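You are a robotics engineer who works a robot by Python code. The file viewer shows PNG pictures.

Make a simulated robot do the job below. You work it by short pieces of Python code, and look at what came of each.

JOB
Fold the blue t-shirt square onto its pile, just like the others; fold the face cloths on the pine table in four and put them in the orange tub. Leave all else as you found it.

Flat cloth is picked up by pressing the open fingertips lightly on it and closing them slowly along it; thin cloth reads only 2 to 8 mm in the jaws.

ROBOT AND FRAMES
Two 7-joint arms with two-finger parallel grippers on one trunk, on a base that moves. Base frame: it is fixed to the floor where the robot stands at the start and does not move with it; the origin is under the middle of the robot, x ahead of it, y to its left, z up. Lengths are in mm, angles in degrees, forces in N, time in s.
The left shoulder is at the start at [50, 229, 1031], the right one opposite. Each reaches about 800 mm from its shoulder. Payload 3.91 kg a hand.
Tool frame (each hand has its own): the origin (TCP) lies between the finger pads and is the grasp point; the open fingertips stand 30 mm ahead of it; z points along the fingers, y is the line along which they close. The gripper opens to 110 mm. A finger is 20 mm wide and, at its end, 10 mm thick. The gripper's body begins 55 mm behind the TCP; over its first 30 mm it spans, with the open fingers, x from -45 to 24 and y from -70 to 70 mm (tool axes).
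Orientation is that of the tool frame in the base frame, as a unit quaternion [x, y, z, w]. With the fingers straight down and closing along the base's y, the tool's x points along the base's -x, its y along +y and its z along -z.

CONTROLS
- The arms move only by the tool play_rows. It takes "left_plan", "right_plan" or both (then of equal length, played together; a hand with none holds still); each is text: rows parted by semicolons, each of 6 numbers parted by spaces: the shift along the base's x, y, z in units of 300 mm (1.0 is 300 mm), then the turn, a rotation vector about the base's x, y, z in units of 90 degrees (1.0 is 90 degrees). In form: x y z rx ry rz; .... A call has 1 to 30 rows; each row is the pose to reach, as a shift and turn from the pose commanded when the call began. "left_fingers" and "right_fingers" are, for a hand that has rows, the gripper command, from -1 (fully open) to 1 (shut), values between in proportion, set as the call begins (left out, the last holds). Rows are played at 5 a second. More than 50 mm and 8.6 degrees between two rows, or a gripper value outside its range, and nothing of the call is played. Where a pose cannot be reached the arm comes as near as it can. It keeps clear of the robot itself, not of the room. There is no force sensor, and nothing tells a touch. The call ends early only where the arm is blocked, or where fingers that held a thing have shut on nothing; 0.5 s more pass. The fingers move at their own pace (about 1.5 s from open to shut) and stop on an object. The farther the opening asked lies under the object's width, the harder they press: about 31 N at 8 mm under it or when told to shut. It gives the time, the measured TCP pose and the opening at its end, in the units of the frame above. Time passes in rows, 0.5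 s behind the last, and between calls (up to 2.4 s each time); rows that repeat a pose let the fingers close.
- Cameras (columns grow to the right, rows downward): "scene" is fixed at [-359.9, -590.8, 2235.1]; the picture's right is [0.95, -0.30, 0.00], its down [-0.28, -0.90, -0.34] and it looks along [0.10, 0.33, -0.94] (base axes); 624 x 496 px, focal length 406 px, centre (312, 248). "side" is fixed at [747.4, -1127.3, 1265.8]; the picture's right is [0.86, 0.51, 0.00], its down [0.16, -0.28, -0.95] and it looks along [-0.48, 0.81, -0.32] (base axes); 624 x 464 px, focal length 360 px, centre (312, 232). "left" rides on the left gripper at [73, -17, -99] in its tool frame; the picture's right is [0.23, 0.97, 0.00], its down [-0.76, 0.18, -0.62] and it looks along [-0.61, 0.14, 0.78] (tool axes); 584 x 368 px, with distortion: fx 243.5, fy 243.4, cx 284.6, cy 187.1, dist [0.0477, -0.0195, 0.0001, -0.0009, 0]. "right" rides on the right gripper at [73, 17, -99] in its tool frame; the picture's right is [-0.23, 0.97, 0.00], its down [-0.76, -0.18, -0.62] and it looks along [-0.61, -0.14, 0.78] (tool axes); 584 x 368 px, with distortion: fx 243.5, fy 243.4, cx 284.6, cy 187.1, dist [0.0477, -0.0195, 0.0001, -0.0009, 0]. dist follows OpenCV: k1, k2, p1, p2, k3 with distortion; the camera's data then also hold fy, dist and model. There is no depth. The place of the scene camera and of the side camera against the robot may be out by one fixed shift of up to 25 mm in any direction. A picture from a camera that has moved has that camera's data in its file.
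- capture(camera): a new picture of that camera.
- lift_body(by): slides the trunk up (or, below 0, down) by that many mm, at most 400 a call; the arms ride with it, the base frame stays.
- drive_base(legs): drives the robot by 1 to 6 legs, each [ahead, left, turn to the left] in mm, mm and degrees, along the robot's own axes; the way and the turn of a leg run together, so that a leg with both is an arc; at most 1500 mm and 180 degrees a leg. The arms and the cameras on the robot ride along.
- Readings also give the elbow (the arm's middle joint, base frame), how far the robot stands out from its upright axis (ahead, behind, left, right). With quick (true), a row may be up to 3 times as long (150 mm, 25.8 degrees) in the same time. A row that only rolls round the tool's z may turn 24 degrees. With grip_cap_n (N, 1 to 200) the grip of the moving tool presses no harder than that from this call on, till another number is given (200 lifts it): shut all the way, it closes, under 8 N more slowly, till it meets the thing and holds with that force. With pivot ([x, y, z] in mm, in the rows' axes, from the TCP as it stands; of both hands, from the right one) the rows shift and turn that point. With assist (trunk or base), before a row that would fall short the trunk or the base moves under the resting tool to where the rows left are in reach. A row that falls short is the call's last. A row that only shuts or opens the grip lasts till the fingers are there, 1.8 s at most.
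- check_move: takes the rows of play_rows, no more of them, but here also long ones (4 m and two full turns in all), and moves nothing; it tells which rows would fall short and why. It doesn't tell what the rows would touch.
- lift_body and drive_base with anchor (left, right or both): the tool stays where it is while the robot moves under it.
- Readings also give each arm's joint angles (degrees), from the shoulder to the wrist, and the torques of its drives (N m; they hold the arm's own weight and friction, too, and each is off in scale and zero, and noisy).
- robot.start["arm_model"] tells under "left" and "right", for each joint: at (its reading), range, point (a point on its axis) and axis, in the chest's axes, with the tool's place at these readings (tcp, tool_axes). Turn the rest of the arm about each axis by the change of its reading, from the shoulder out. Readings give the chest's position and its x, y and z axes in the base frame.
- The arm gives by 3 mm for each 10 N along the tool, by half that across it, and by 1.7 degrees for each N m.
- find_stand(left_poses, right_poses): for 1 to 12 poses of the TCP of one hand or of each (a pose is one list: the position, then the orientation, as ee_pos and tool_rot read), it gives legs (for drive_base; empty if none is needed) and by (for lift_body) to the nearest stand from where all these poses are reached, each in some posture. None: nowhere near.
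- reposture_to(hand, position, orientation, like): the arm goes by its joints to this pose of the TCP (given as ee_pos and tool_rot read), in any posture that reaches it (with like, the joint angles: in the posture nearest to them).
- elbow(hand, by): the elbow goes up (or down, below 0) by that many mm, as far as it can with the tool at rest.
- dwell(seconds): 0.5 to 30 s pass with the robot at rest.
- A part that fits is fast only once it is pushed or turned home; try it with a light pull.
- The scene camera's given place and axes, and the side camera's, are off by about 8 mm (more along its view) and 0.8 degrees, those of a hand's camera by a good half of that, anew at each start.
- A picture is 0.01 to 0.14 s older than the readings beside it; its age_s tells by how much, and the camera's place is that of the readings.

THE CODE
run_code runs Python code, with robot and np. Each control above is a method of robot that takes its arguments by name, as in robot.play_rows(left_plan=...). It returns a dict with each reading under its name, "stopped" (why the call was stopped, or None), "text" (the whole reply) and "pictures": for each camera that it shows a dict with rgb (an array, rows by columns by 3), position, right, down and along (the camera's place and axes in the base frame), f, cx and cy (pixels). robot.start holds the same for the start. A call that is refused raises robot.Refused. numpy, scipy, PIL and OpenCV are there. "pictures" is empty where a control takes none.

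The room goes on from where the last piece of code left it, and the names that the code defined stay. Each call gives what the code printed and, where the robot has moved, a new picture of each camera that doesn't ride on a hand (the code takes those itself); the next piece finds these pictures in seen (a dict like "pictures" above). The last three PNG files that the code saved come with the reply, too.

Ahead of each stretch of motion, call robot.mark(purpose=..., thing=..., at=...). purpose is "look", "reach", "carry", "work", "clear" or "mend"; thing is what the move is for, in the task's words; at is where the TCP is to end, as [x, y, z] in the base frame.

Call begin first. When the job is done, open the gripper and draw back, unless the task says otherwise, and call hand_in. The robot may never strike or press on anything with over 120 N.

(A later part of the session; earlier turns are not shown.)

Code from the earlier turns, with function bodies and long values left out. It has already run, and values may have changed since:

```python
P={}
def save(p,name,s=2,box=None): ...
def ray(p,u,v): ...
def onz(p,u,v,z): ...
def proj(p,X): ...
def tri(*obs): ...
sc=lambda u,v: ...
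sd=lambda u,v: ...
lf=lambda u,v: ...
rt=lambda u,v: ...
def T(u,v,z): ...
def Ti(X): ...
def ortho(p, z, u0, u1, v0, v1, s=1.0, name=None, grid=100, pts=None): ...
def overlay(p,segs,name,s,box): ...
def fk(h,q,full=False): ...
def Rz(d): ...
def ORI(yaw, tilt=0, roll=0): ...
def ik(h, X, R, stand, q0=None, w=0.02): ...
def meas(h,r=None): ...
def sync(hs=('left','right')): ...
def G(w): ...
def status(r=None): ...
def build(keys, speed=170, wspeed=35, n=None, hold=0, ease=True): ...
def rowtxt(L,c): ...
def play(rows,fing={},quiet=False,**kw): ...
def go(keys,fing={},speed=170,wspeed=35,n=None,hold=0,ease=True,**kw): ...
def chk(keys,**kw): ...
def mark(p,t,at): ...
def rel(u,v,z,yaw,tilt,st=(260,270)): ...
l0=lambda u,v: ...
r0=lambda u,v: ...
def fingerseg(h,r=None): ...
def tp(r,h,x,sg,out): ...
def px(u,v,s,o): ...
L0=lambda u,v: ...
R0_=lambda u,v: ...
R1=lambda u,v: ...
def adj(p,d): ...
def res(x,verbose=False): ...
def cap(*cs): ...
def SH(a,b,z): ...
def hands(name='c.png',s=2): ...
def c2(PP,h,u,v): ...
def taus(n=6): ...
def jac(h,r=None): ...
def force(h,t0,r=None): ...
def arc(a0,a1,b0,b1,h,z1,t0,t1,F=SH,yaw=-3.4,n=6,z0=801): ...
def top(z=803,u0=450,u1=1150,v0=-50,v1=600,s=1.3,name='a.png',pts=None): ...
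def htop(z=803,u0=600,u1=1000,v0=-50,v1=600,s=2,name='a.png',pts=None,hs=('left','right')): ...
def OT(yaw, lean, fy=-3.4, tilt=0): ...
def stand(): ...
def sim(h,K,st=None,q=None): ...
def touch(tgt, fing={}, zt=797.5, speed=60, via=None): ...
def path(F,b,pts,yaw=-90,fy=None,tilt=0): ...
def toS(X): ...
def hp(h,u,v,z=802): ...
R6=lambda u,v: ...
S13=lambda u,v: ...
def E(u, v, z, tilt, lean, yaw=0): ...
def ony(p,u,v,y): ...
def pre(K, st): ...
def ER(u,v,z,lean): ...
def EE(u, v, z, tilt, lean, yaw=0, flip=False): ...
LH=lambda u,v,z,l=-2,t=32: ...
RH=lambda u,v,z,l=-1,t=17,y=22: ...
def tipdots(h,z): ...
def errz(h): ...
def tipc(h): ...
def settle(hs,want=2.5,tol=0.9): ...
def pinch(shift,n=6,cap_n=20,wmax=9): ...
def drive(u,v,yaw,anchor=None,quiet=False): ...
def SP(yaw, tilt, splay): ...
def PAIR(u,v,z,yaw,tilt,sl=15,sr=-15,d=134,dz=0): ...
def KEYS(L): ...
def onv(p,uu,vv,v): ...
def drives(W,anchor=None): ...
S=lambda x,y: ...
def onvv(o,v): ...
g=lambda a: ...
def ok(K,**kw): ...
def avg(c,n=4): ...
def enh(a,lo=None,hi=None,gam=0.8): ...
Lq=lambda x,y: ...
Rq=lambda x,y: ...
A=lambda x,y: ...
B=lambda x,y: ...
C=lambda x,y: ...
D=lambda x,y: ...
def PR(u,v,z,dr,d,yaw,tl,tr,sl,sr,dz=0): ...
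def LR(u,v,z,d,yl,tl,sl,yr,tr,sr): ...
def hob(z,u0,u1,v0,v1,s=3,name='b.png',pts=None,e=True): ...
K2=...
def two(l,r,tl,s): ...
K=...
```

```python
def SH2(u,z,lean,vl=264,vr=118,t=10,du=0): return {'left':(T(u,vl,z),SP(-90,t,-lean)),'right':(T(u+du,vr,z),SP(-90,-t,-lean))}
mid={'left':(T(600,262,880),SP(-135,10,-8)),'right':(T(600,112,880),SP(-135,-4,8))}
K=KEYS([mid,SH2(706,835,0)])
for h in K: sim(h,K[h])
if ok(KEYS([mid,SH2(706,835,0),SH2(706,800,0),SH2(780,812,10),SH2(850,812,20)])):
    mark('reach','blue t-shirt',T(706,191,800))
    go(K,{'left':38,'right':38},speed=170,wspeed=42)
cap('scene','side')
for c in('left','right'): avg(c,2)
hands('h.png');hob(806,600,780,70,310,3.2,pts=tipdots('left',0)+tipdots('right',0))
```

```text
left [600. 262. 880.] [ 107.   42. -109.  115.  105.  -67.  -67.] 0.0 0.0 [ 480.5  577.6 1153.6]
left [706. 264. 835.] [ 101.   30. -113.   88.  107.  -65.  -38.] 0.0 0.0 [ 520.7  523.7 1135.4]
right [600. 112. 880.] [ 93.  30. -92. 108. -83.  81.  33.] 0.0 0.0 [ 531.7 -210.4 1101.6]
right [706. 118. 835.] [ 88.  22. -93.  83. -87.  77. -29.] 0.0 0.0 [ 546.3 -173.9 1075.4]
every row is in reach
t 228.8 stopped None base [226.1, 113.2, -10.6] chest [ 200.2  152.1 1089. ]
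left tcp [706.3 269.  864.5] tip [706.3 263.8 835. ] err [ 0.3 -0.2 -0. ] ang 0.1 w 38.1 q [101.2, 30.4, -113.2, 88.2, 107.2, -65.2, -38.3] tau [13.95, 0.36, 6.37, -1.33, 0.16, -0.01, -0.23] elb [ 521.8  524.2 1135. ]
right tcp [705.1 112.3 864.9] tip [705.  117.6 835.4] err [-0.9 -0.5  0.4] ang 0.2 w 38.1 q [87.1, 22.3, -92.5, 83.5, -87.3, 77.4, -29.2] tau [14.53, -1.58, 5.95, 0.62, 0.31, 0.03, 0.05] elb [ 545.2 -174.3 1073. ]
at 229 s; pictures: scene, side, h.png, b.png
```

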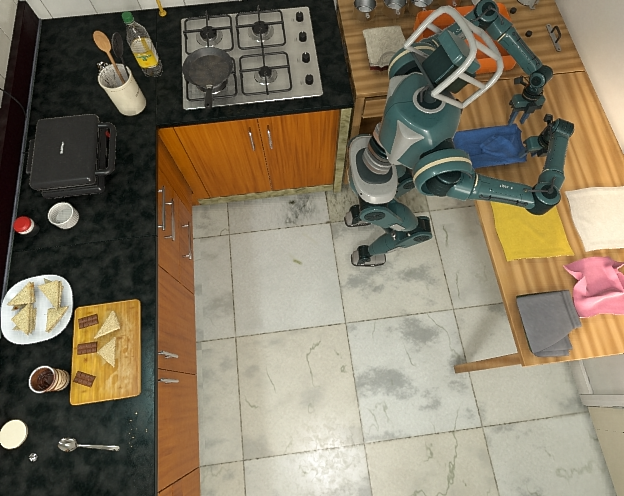

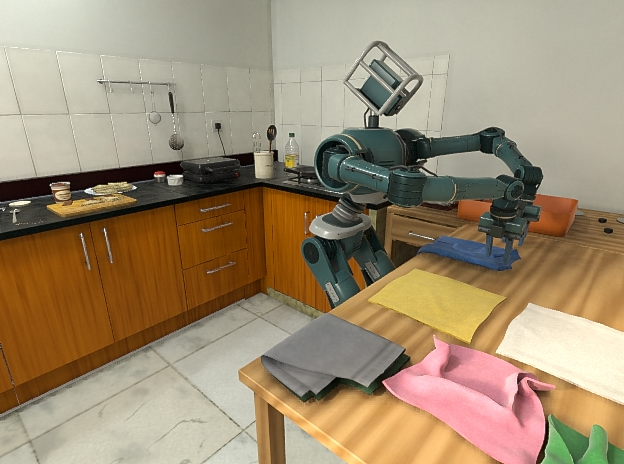

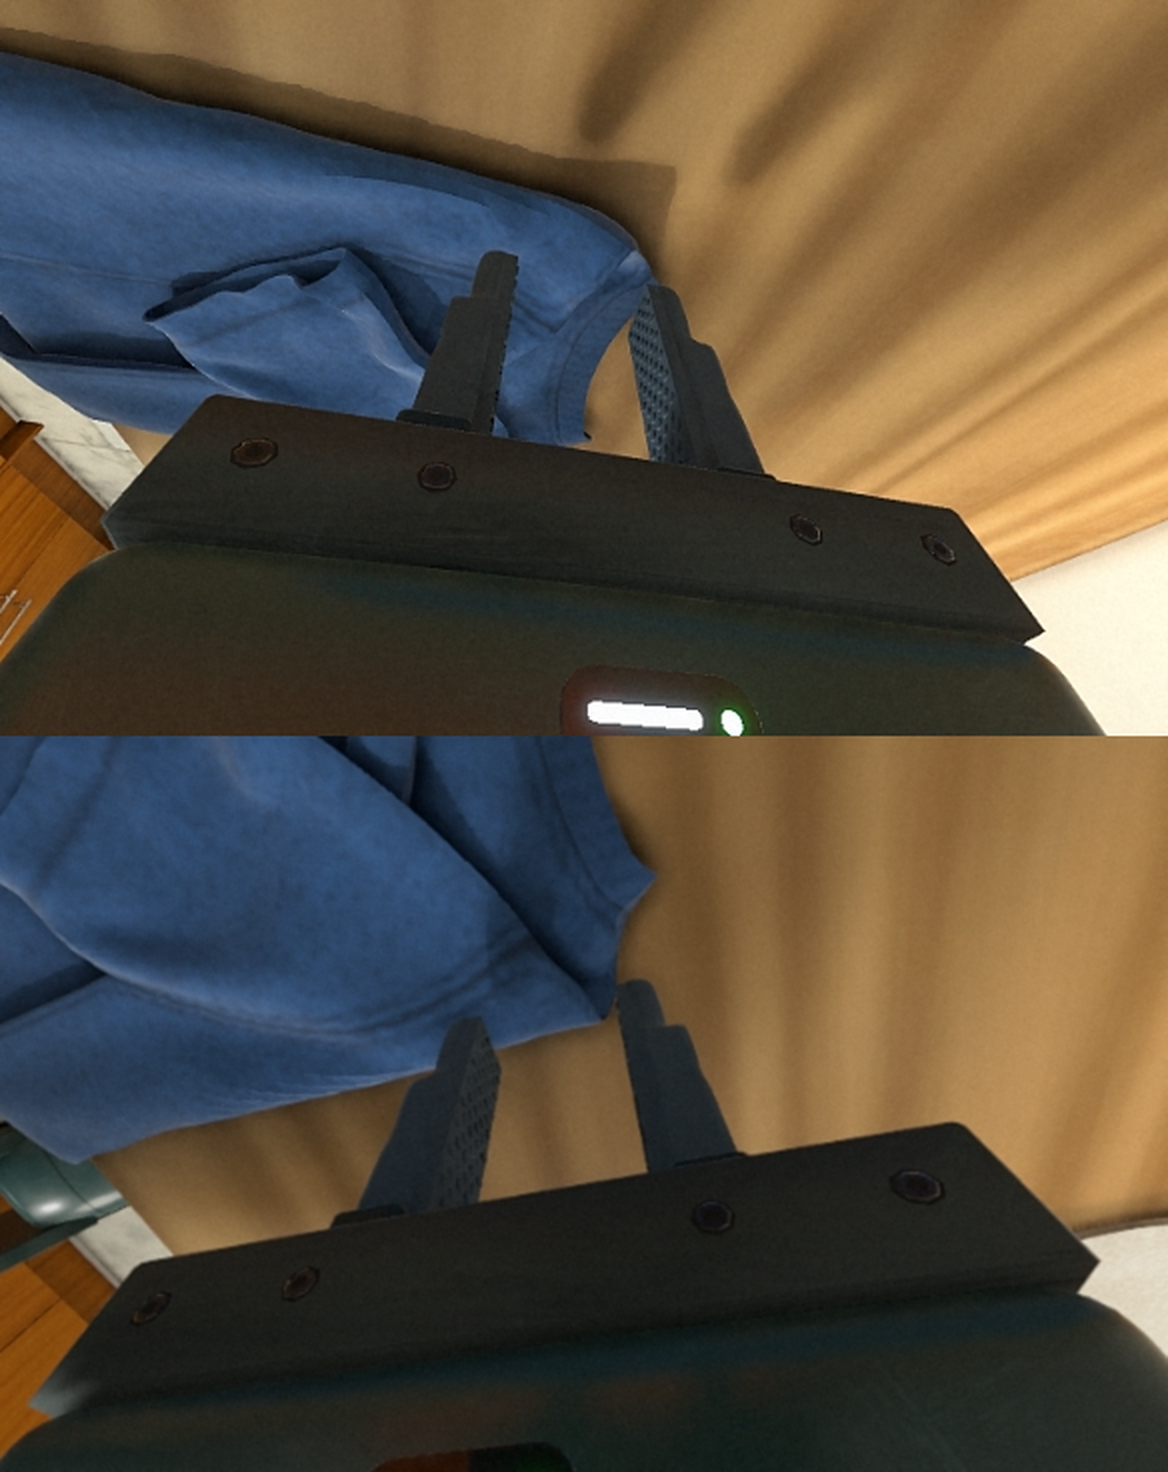

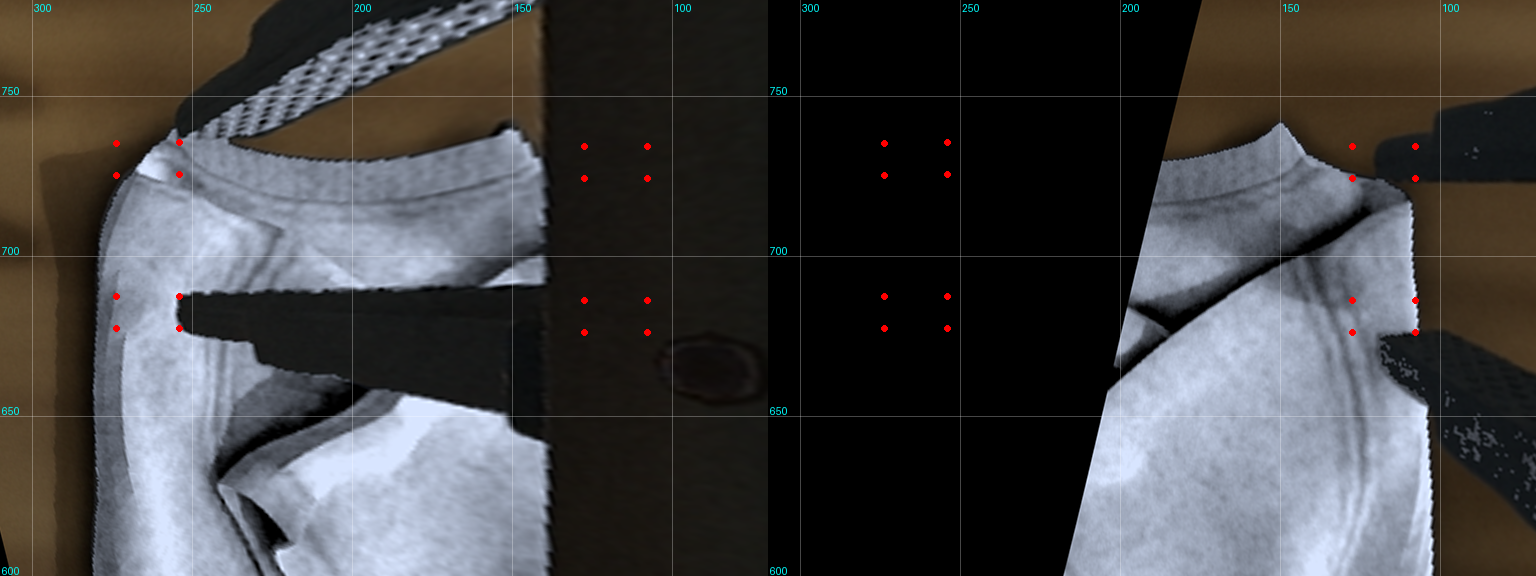

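```python
go(KEYS([SH2(705,812,0,263,121,du=-4),SH2(705,801,0,263,121,du=-4)]),speed=70,quiet=True)
settle(['left','right'],2.2)
pinch({'left':T(-4,0,0),'right':T(-4,0,0)},n=6,cap_n=30)
status()
cap('left','right');hands('h.png')
```

```text
press {'left': np.float64(2.7), 'right': np.float64(1.8)}
w {'left': 5.4, 'right': 3.4} 236.9
t 236.9 stopped None base [226.1, 113.2, -10.6] chest [ 199.6  152.  1089.9]
left tcp [701.9 267.7 830.4] tip [702.  262.2 800.9] err [ 0.9 -0.6  2.9] ang 0.5 w 5.4 q [98.3, 29.9, -115.4, 88.5, 104.9, -60.6, -37.6] tau [11.54, 0.8, 3.99, -0.62, 0.19, -0.31, -0.22] elb [ 524.   521.6 1120.9]
right tcp [696.7 116.2 832.4] tip [696.9 121.5 802.9] err [-0.3  0.4  1.9] ang 0.5 w 3.4 q [83.9, 22.2, -94.1, 84.6, -90.4, 73.8, -28.0] tau [13.29, -0.48, 4.01, 2.04, 0.29, 0.24, 0.13] elb [ 544.3 -174.5 1057. ]
at 237 s; pictures: scene, side, h.png
```

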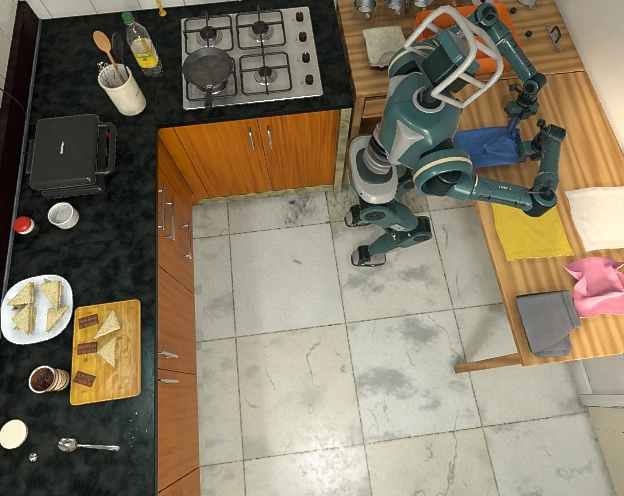

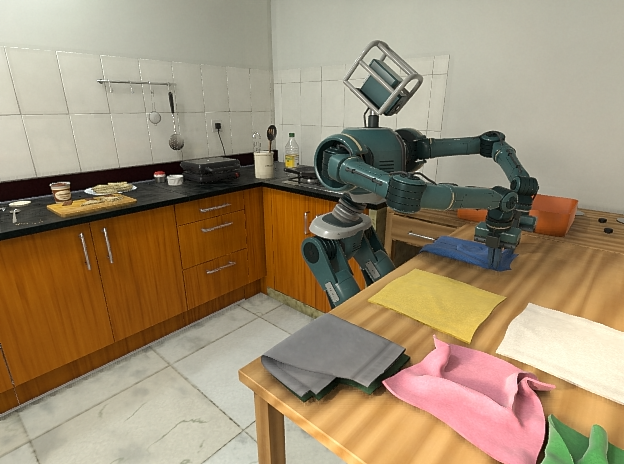

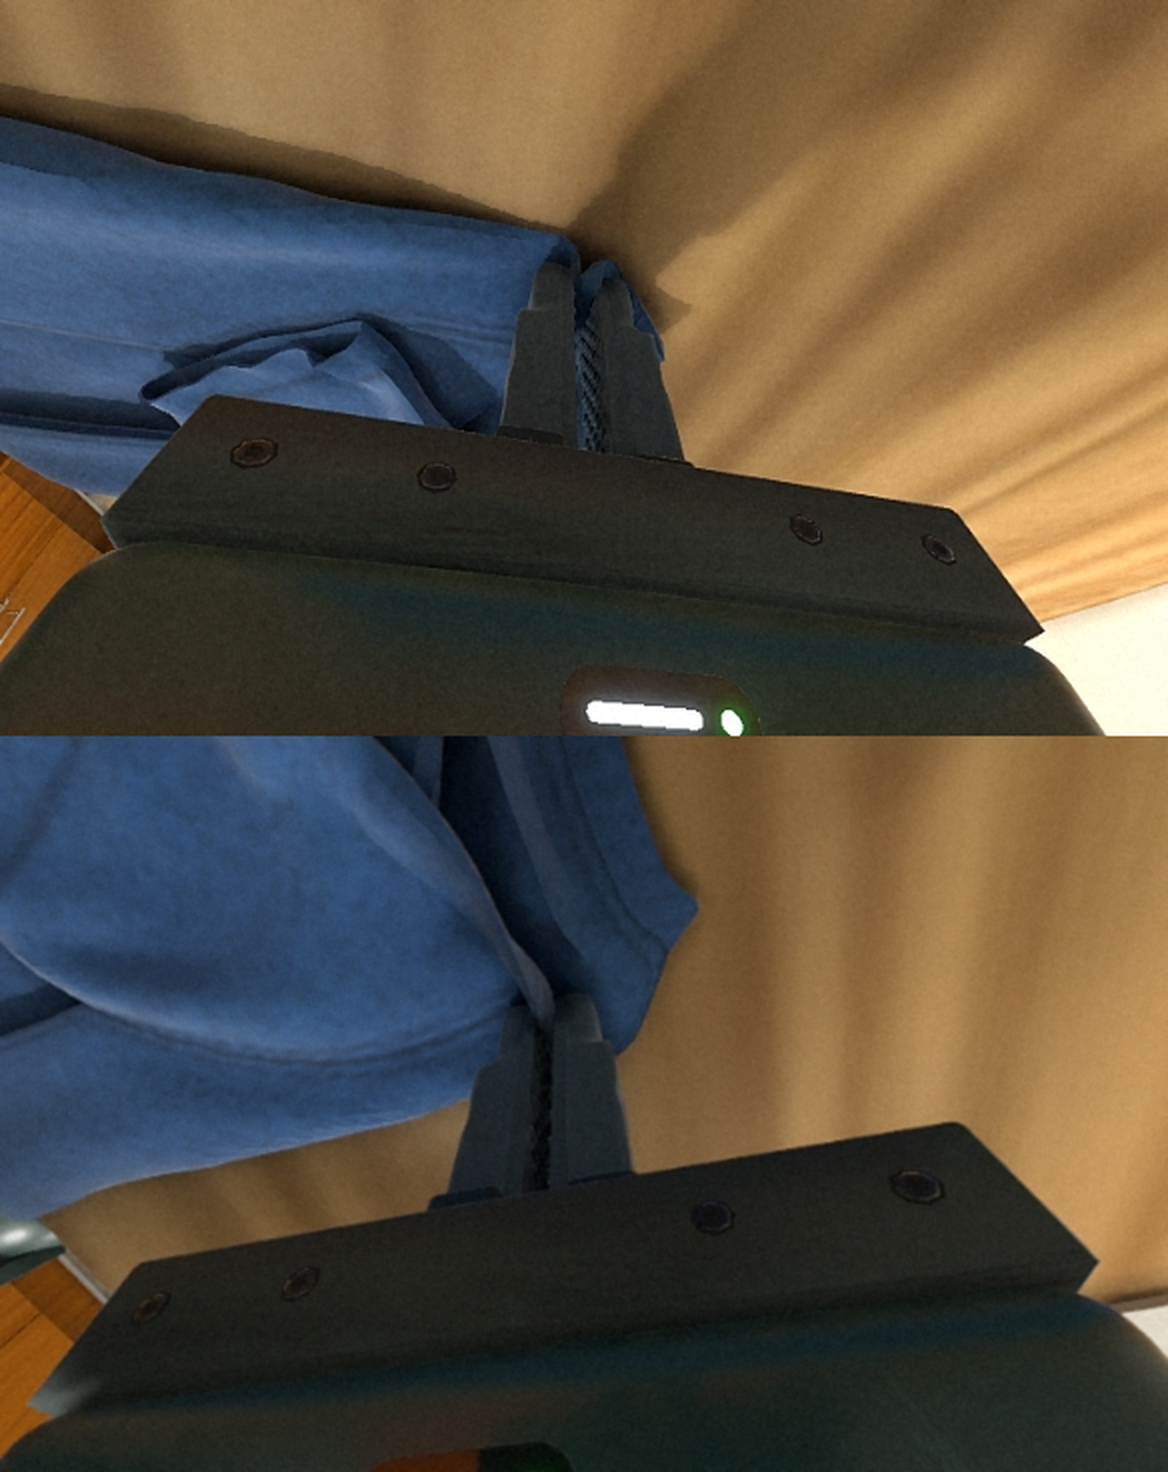

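```python
mark('mend','blue t-shirt',T(845,190,815))
K=KEYS([SH2(712,812,2,262,121,du=-4),SH2(780,815,10,261,119,du=-4),SH2(845,815,18,260,117,du=-4)])
if ok(K): go(K,speed=130,grip_cap_n=200)
cap('scene','side','left','right');hands('h.png')
save(P['side'],'d.png',7,(400,200,600,300));top(808,420,950,20,350,2,'a.png')
```

```text
every row is in reach
t 239.2 stopped None base [226.1, 113.2, -10.6] chest [ 200.   151.9 1089.6]
left tcp [835.5 264.7 843.2] tip [845.  259.8 815.2] err [-0.2 -0.3  0.1] ang 0.4 w 5.1 q [94.3, 19.9, -112.6, 64.2, 97.3, -53.0, -44.7] tau [16.58, 1.11, 5.32, -1.92, -0.17, 0.27, -0.19] elb [ 546.3  471.  1104. ]
right tcp [830.3 111.8 843.8] tip [839.6 116.8 815.7] err [-1.4 -0.3  0.7] ang 0.2 w 3.1 q [84.6, 13.0, -93.9, 60.1, -99.6, 63.7, -38.8] tau [17.54, -1.24, 4.92, 0.47, -0.16, -0.29, 0.17] elb [ 556.3 -126.1 1059. ]
at 239 s; pictures: scene, side, h.png, d.png, a.png
```

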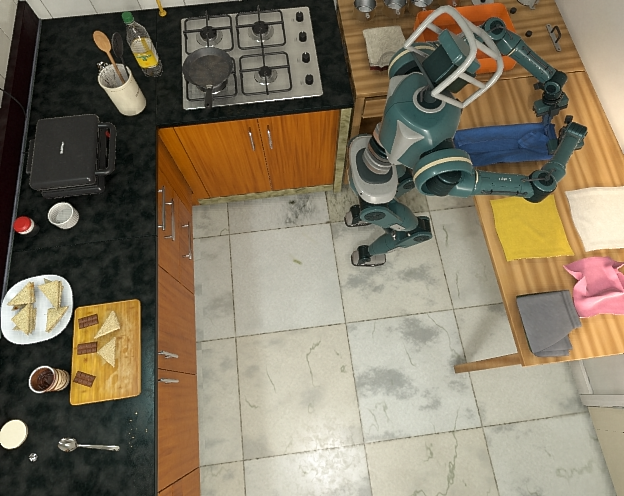

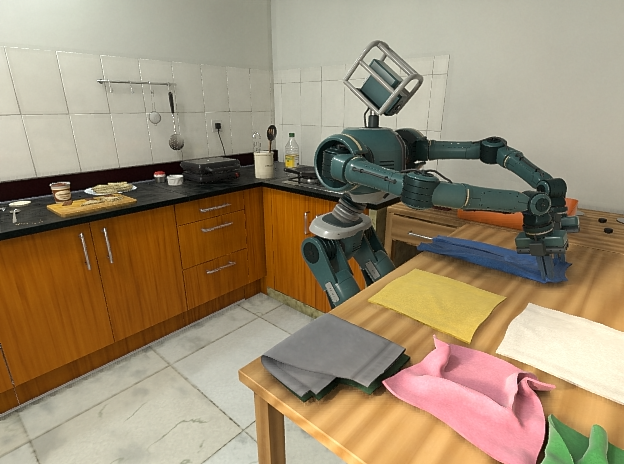

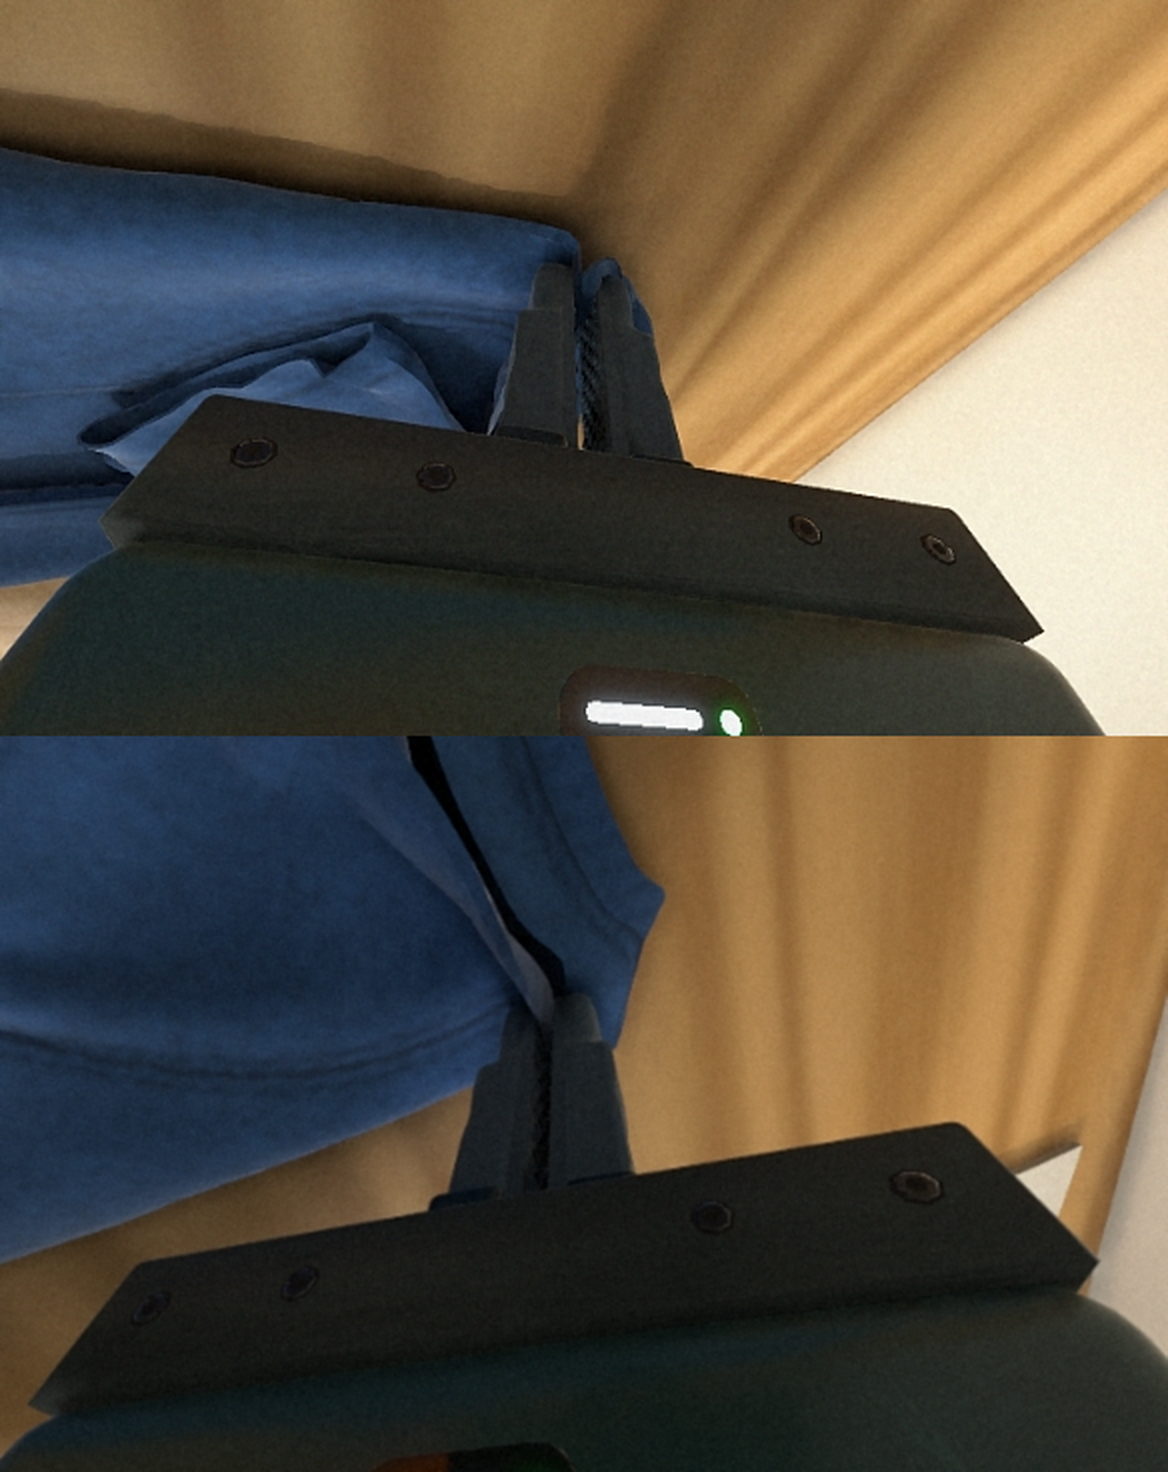

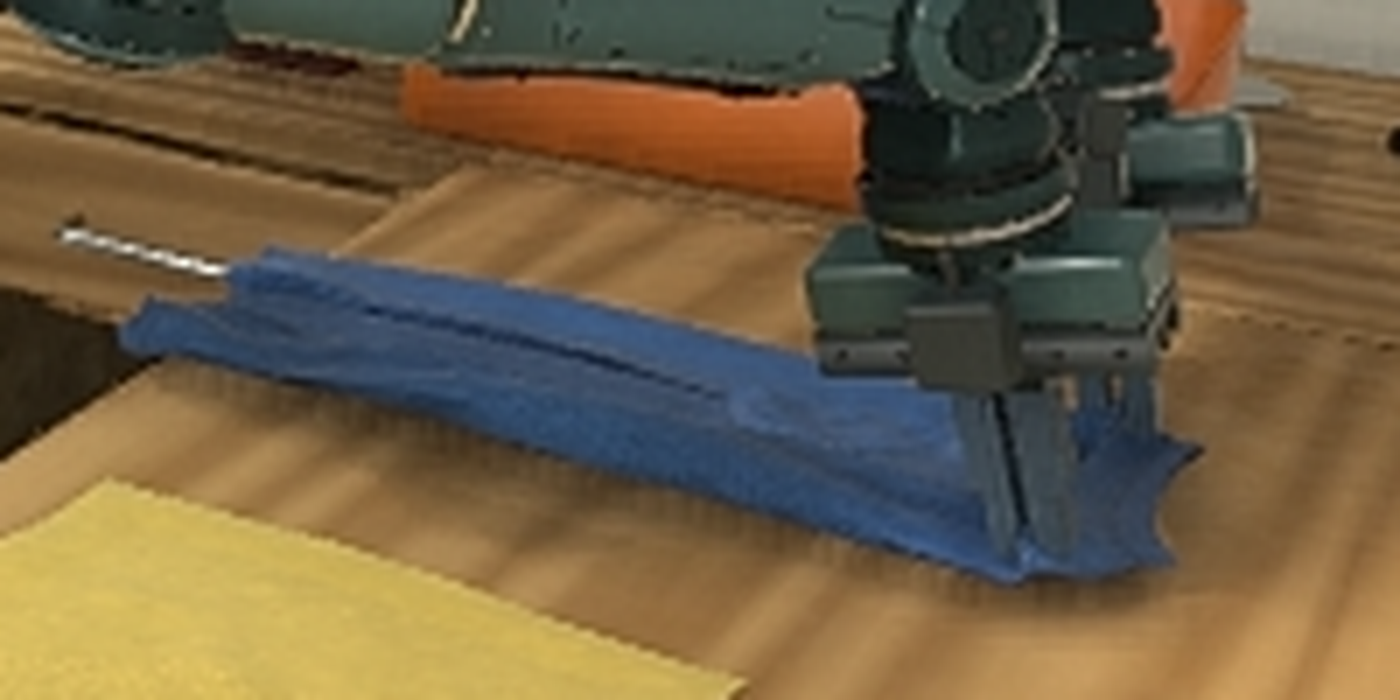

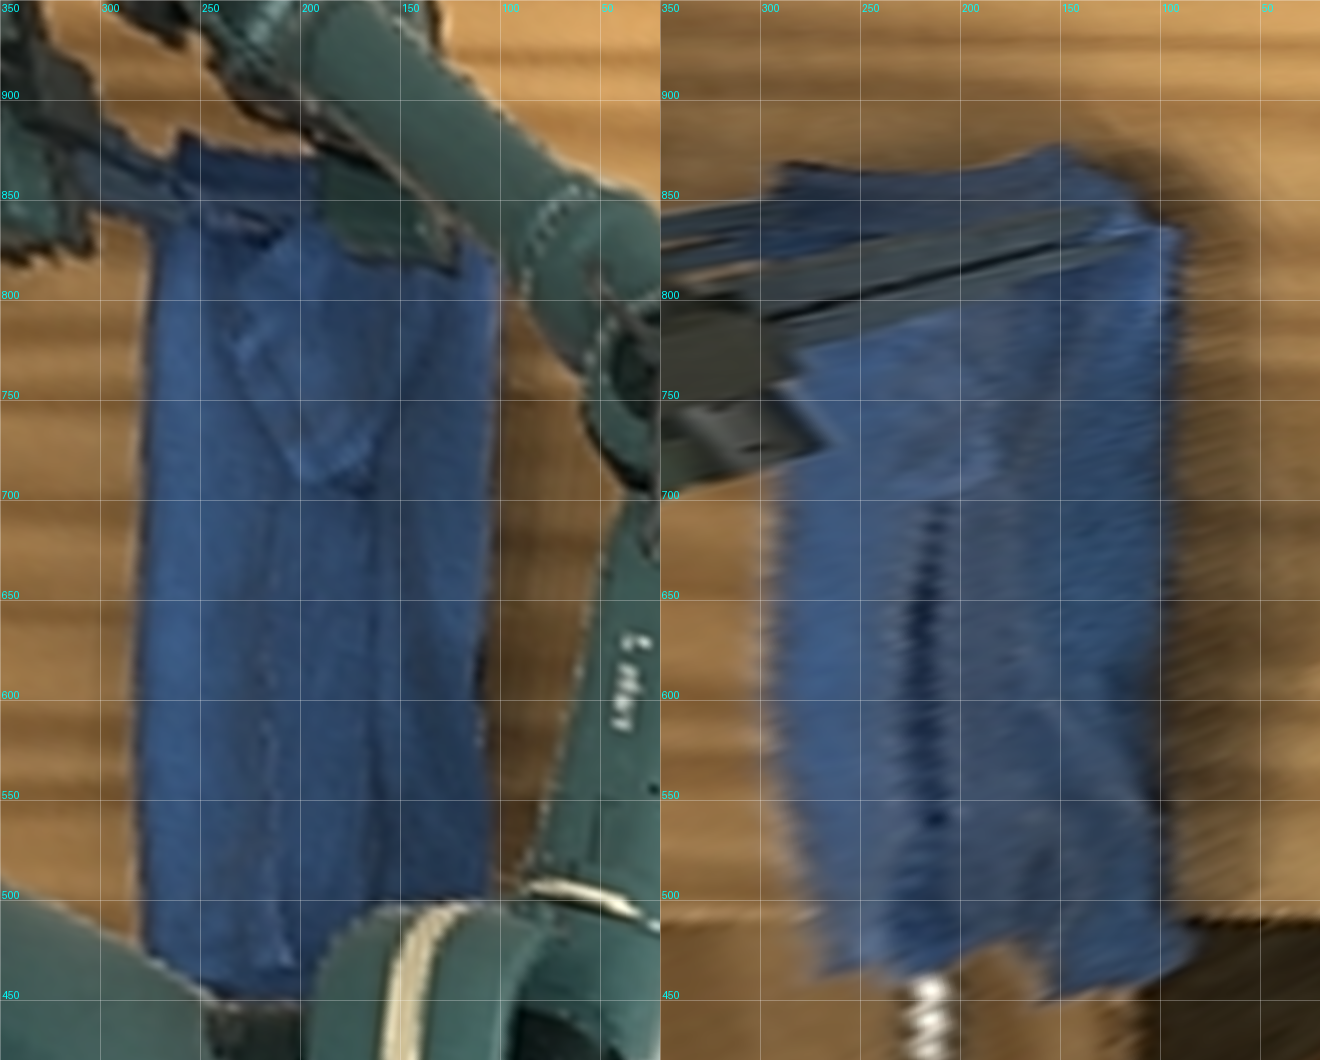

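```python
F1=[SH2(765,903,22,262,119,du=-4),SH2(664,984,28,263,120,du=-4)]
F2=[SH2(575,915,36,263,120,du=-4),SH2(486,836,45,263,120,du=-4)]
st=(5,150,0,1089)
K=KEYS(F1)
for h in K:
    q=sim(h,K[h]);sim(h,KEYS(F1[-1:]+F2)[h],st,q)
if ok(K):
    mark('work','blue t-shirt',T(486,191,836))
    go(K,speed=150)
    drives([(5,150,0)],anchor='both')
cap('scene','side','left','right');hands('h.png')
save(P['side'],'d.png',6,(390,140,590,300))
```

```text
left [765. 262. 903.] [ 109.   32. -113.   95.   89.  -57.  -25.] 0.0 0.0 [ 507.5  533.  1169. ]
left [664. 263. 984.] [ 123.   42. -109.  121.   86.  -65.   -7.] 0.0 0.0 [ 455.7  575.6 1214.9]
left [664. 263. 984.] [ 109.   25. -105.   71.   94.  -62.  -40.] 0.0 0.0 [ 331.3  491.1 1176.1]
left [575. 263. 915.] [ 104.   38. -108.  106.   65.  -59.   -8.] 0.0 0.0 [ 305.3  553.7 1146.5]
left [486. 263. 836.] [  90.   42. -111.  127.   28.  -69.   18.] 0.0 0.0 [ 296.3  574.5 1080.4]
right [761. 119. 903.] [  94.   24.  -92.   91. -104.   72.  -18.] 0.0 0.0 [ 542.4 -184.5 1106.9]
right [660. 120. 984.] [ 103.   30.  -88.  116. -103.   83.    1.] 0.0 0.0 [ 523.6 -211.9 1154.9]
right [660. 120. 984.] [  98.   14.  -88.   65. -101.   73.  -34.] 0.0 0.0 [ 357.1 -134.9 1134.6]
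right [571. 120. 915.] [  91.   26.  -92.  100. -123.   72.   -6.] 0.0 0.0 [ 343.1 -194.9 1095.7]
right [482. 120. 836.] [  80.   27. -100.  121. -152.   81.   16.] 0.0 0.0 [ 334.  -204.2 1034.5]
every row is in reach
t 242.1 stopped None base [226.1, 113.2, -10.6] chest [ 200.2  152.1 1089.6]
left tcp [ 650.1  267.2 1009.9] tip [664.1 262.5 983.8] err [ 0.1 -0.4 -0.2] ang 0.4 w 5.1 q [126.1, 41.1, -113.5, 121.2, 87.4, -62.3, -6.8] tau [10.51, -0.65, 6.1, -3.05, -0.3, -0.09, -0.25] elb [ 451.1  572.6 1228.1]
right tcp [ 644.9  114.8 1010.3] tip [659.  119.4 984.2] err [-1.1 -0.6  0.2] ang 0.1 w 2.7 q [104.9, 29.9, -89.1, 116.4, -102.5, 81.3, 1.2] tau [12.45, -1.22, 5.33, -1.0, -0.32, 0.08, 0.06] elb [ 521.2 -212.5 1161.9]
t 246.8 stopped None base [34.9, 147.0, -11.5] chest [   7.6  148.7 1089.4]
left tcp [ 652.2  265.9 1010.1] tip [666.5 261.4 984.1] err [0. 0. 0.] ang 0.0 w 5.1 q [111.4, 24.4, -110.4, 71.8, 97.5, -59.4, -40.1] tau [15.92, 0.99, 6.03, -2.65, -0.23, 0.28, -0.24] elb [ 331.9  487.4 1189.1]
right tcp [ 647.5  113.8 1010.5] tip [661.6 118.5 984.5] err [0. 0. 0.] ang 0.0 w 2.7 q [99.1, 13.9, -88.8, 65.4, -100.2, 71.9, -34.0] tau [16.5, -0.36, 5.01, 0.46, -0.25, -0.31, 0.17] elb [ 357.5 -137.2 1137.9]
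base [  6.2 151.    0. ] -0.5 None
at 247 s; pictures: scene, side, h.png, d.png
```

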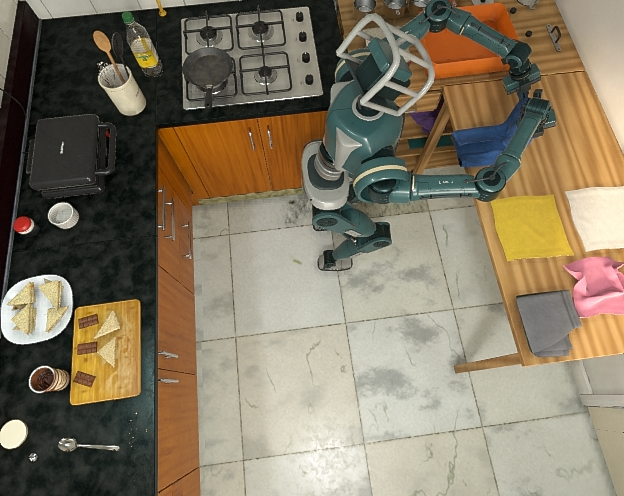

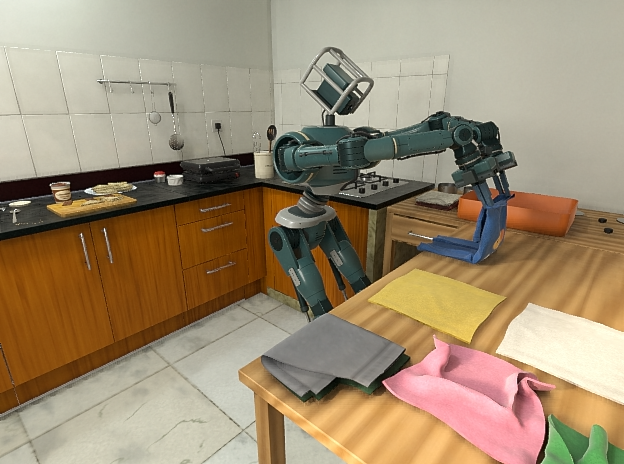

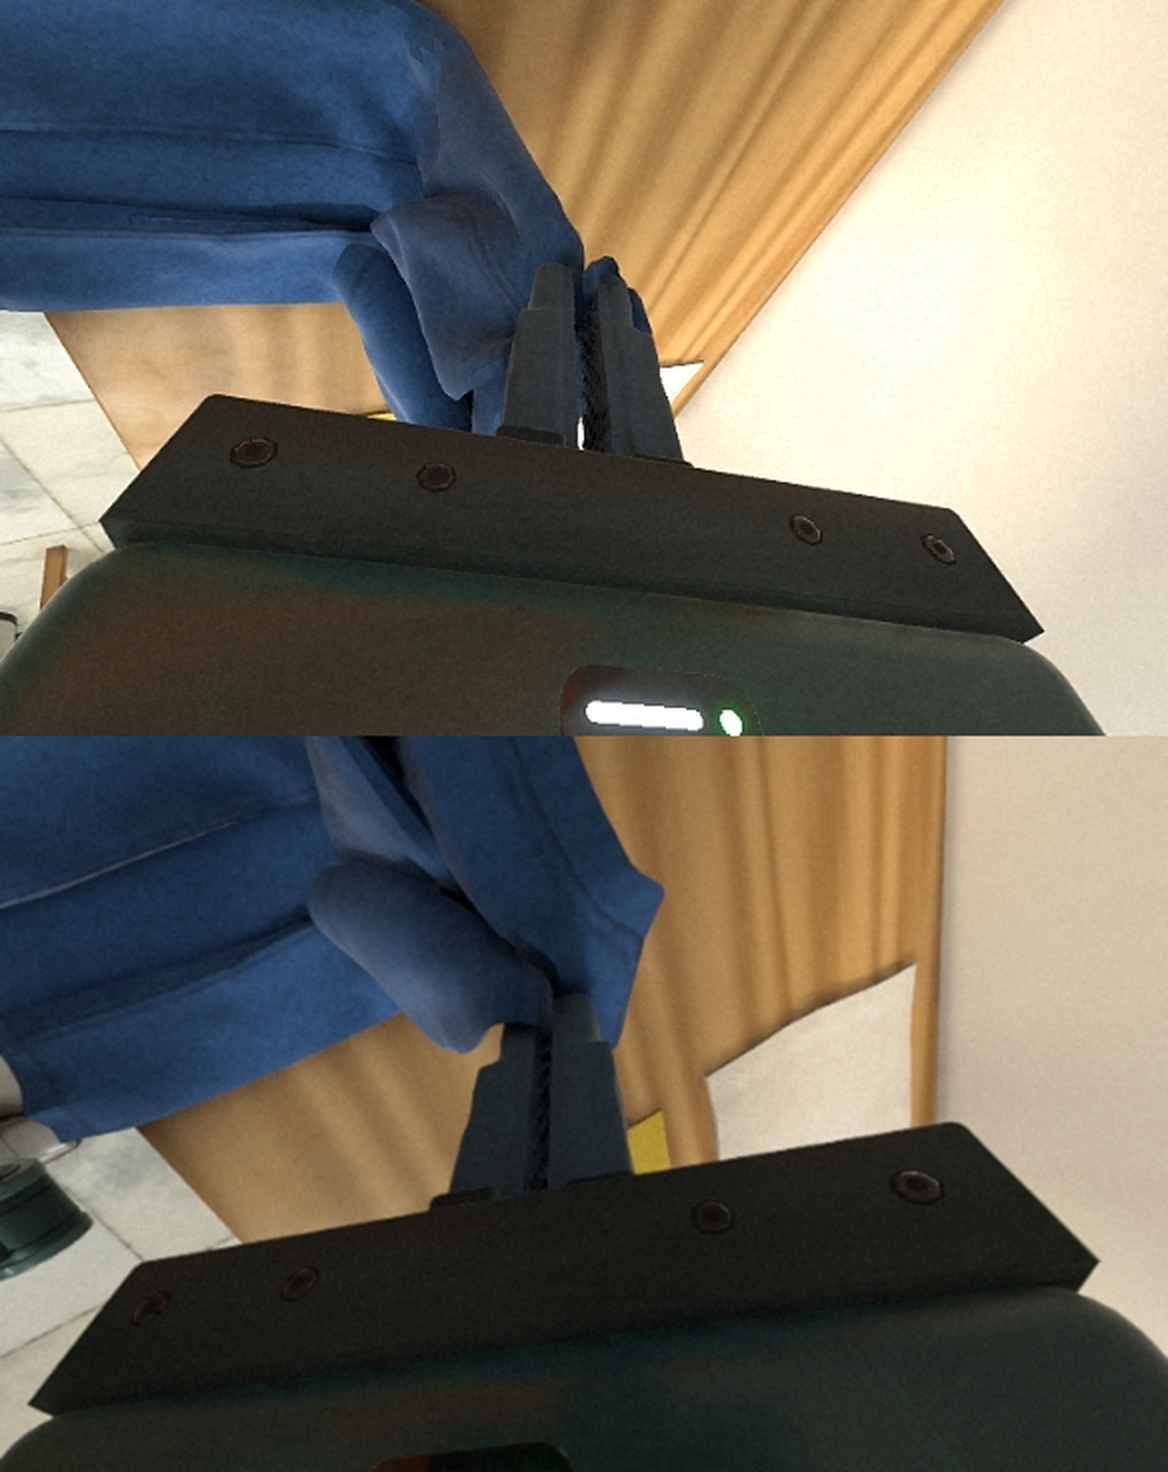

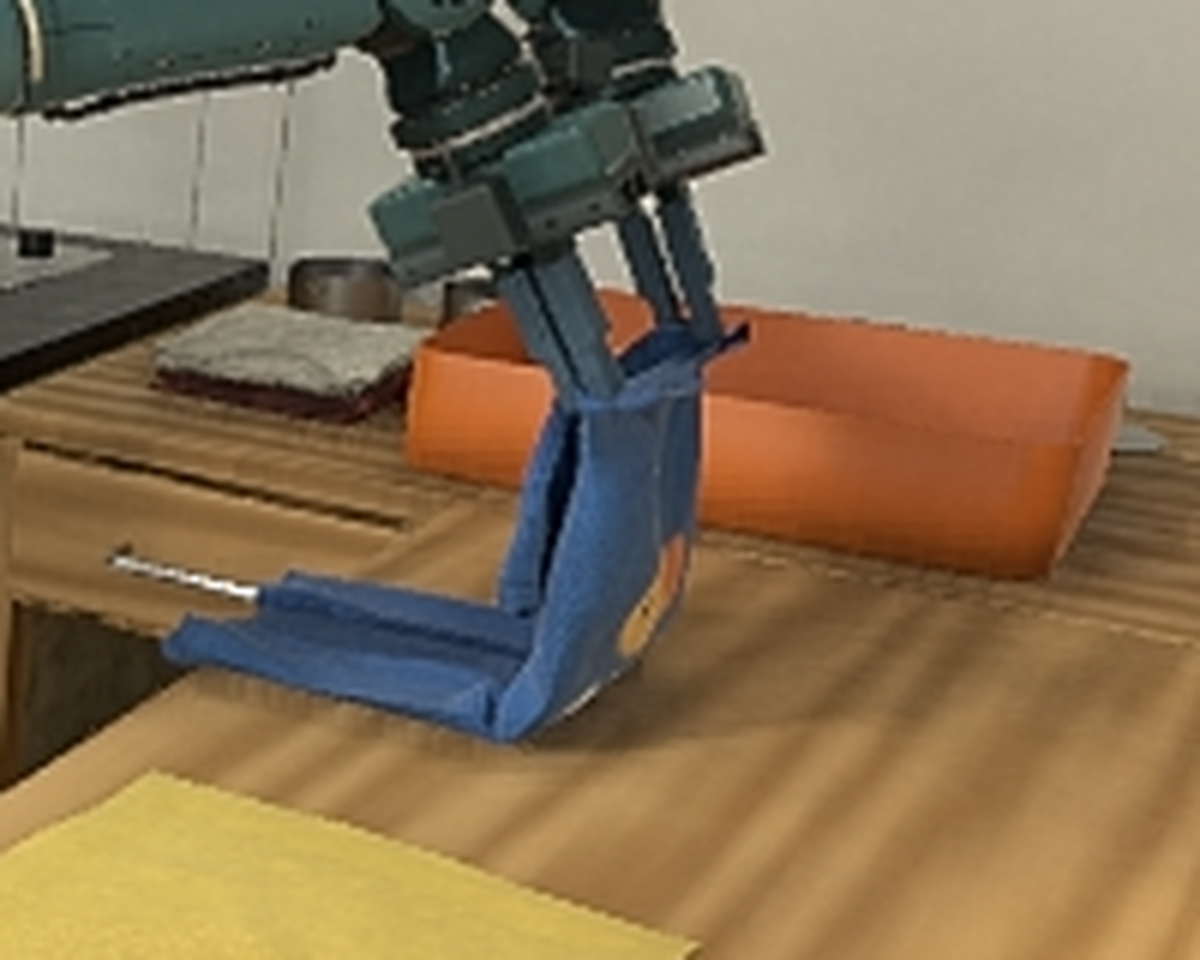

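```python
print('hem',[Ti(hp('right',*q,z)) for q,z in [((62,1140),805),((22,1110),812),((0,1055),812)]],'edge',Ti(hp('right',140,1127,798)),Ti(hp('right',235,1240,798)),Ti(hp('left',50,315,798)),'kink',Ti(hp('right',400,1012,803)),Ti(hp('left',415,2,808)))
F2=[SH2(600,925,34,263,120,du=-4),SH2(535,872,41,263,120,du=-4),SH2(492,840,45,263,120,du=-4)]
K=KEYS(F2)
if ok(K): go(K,speed=130)
cap('scene','side','left','right');hands('h.png')
save(P['side'],'d.png',9,(390,200,520,290));top(815,380,750,20,350,2,'a.png')
```

```text
hem [array([457. , 115.6, 805. ]), array([457.8, 136. , 812. ]), array([467.1, 160.6, 812. ])] edge [483.5 105.2 798. ] [480.4  21.3 798. ] [487.2  96.9 798. ] kink [630.1 108.1 803. ] [664.1 280.  808. ]
every row is in reach
t 250.1 stopped None base [34.8, 147.0, -11.5] chest [   7.4  148.6 1090.4]
left tcp [470.4 266.5 860.7] tip [491.6 262.8 839.8] err [-0.4 -0.2 -0.2] ang 0.2 w 4.8 q [101.9, 38.2, -124.2, 127.2, 29.3, -64.0, 26.9] tau [11.54, 0.97, 5.74, -0.59, -0.47, -0.32, -0.26] elb [ 309.6  555.3 1131.9]
right tcp [466.6 116.6 860.9] tip [487.8 120.3 839.9] err [-0.2  0.3  0. ] ang 0.3 w 2.7 q [85.5, 25.8, -104.9, 119.9, -149.0, 78.2, 20.1] tau [12.32, -0.25, 5.36, 1.18, -0.46, 0.24, 0.05] elb [ 341.3 -199.5 1063.1]
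at 251 s; pictures: scene, side, h.png, d.png, a.png
```

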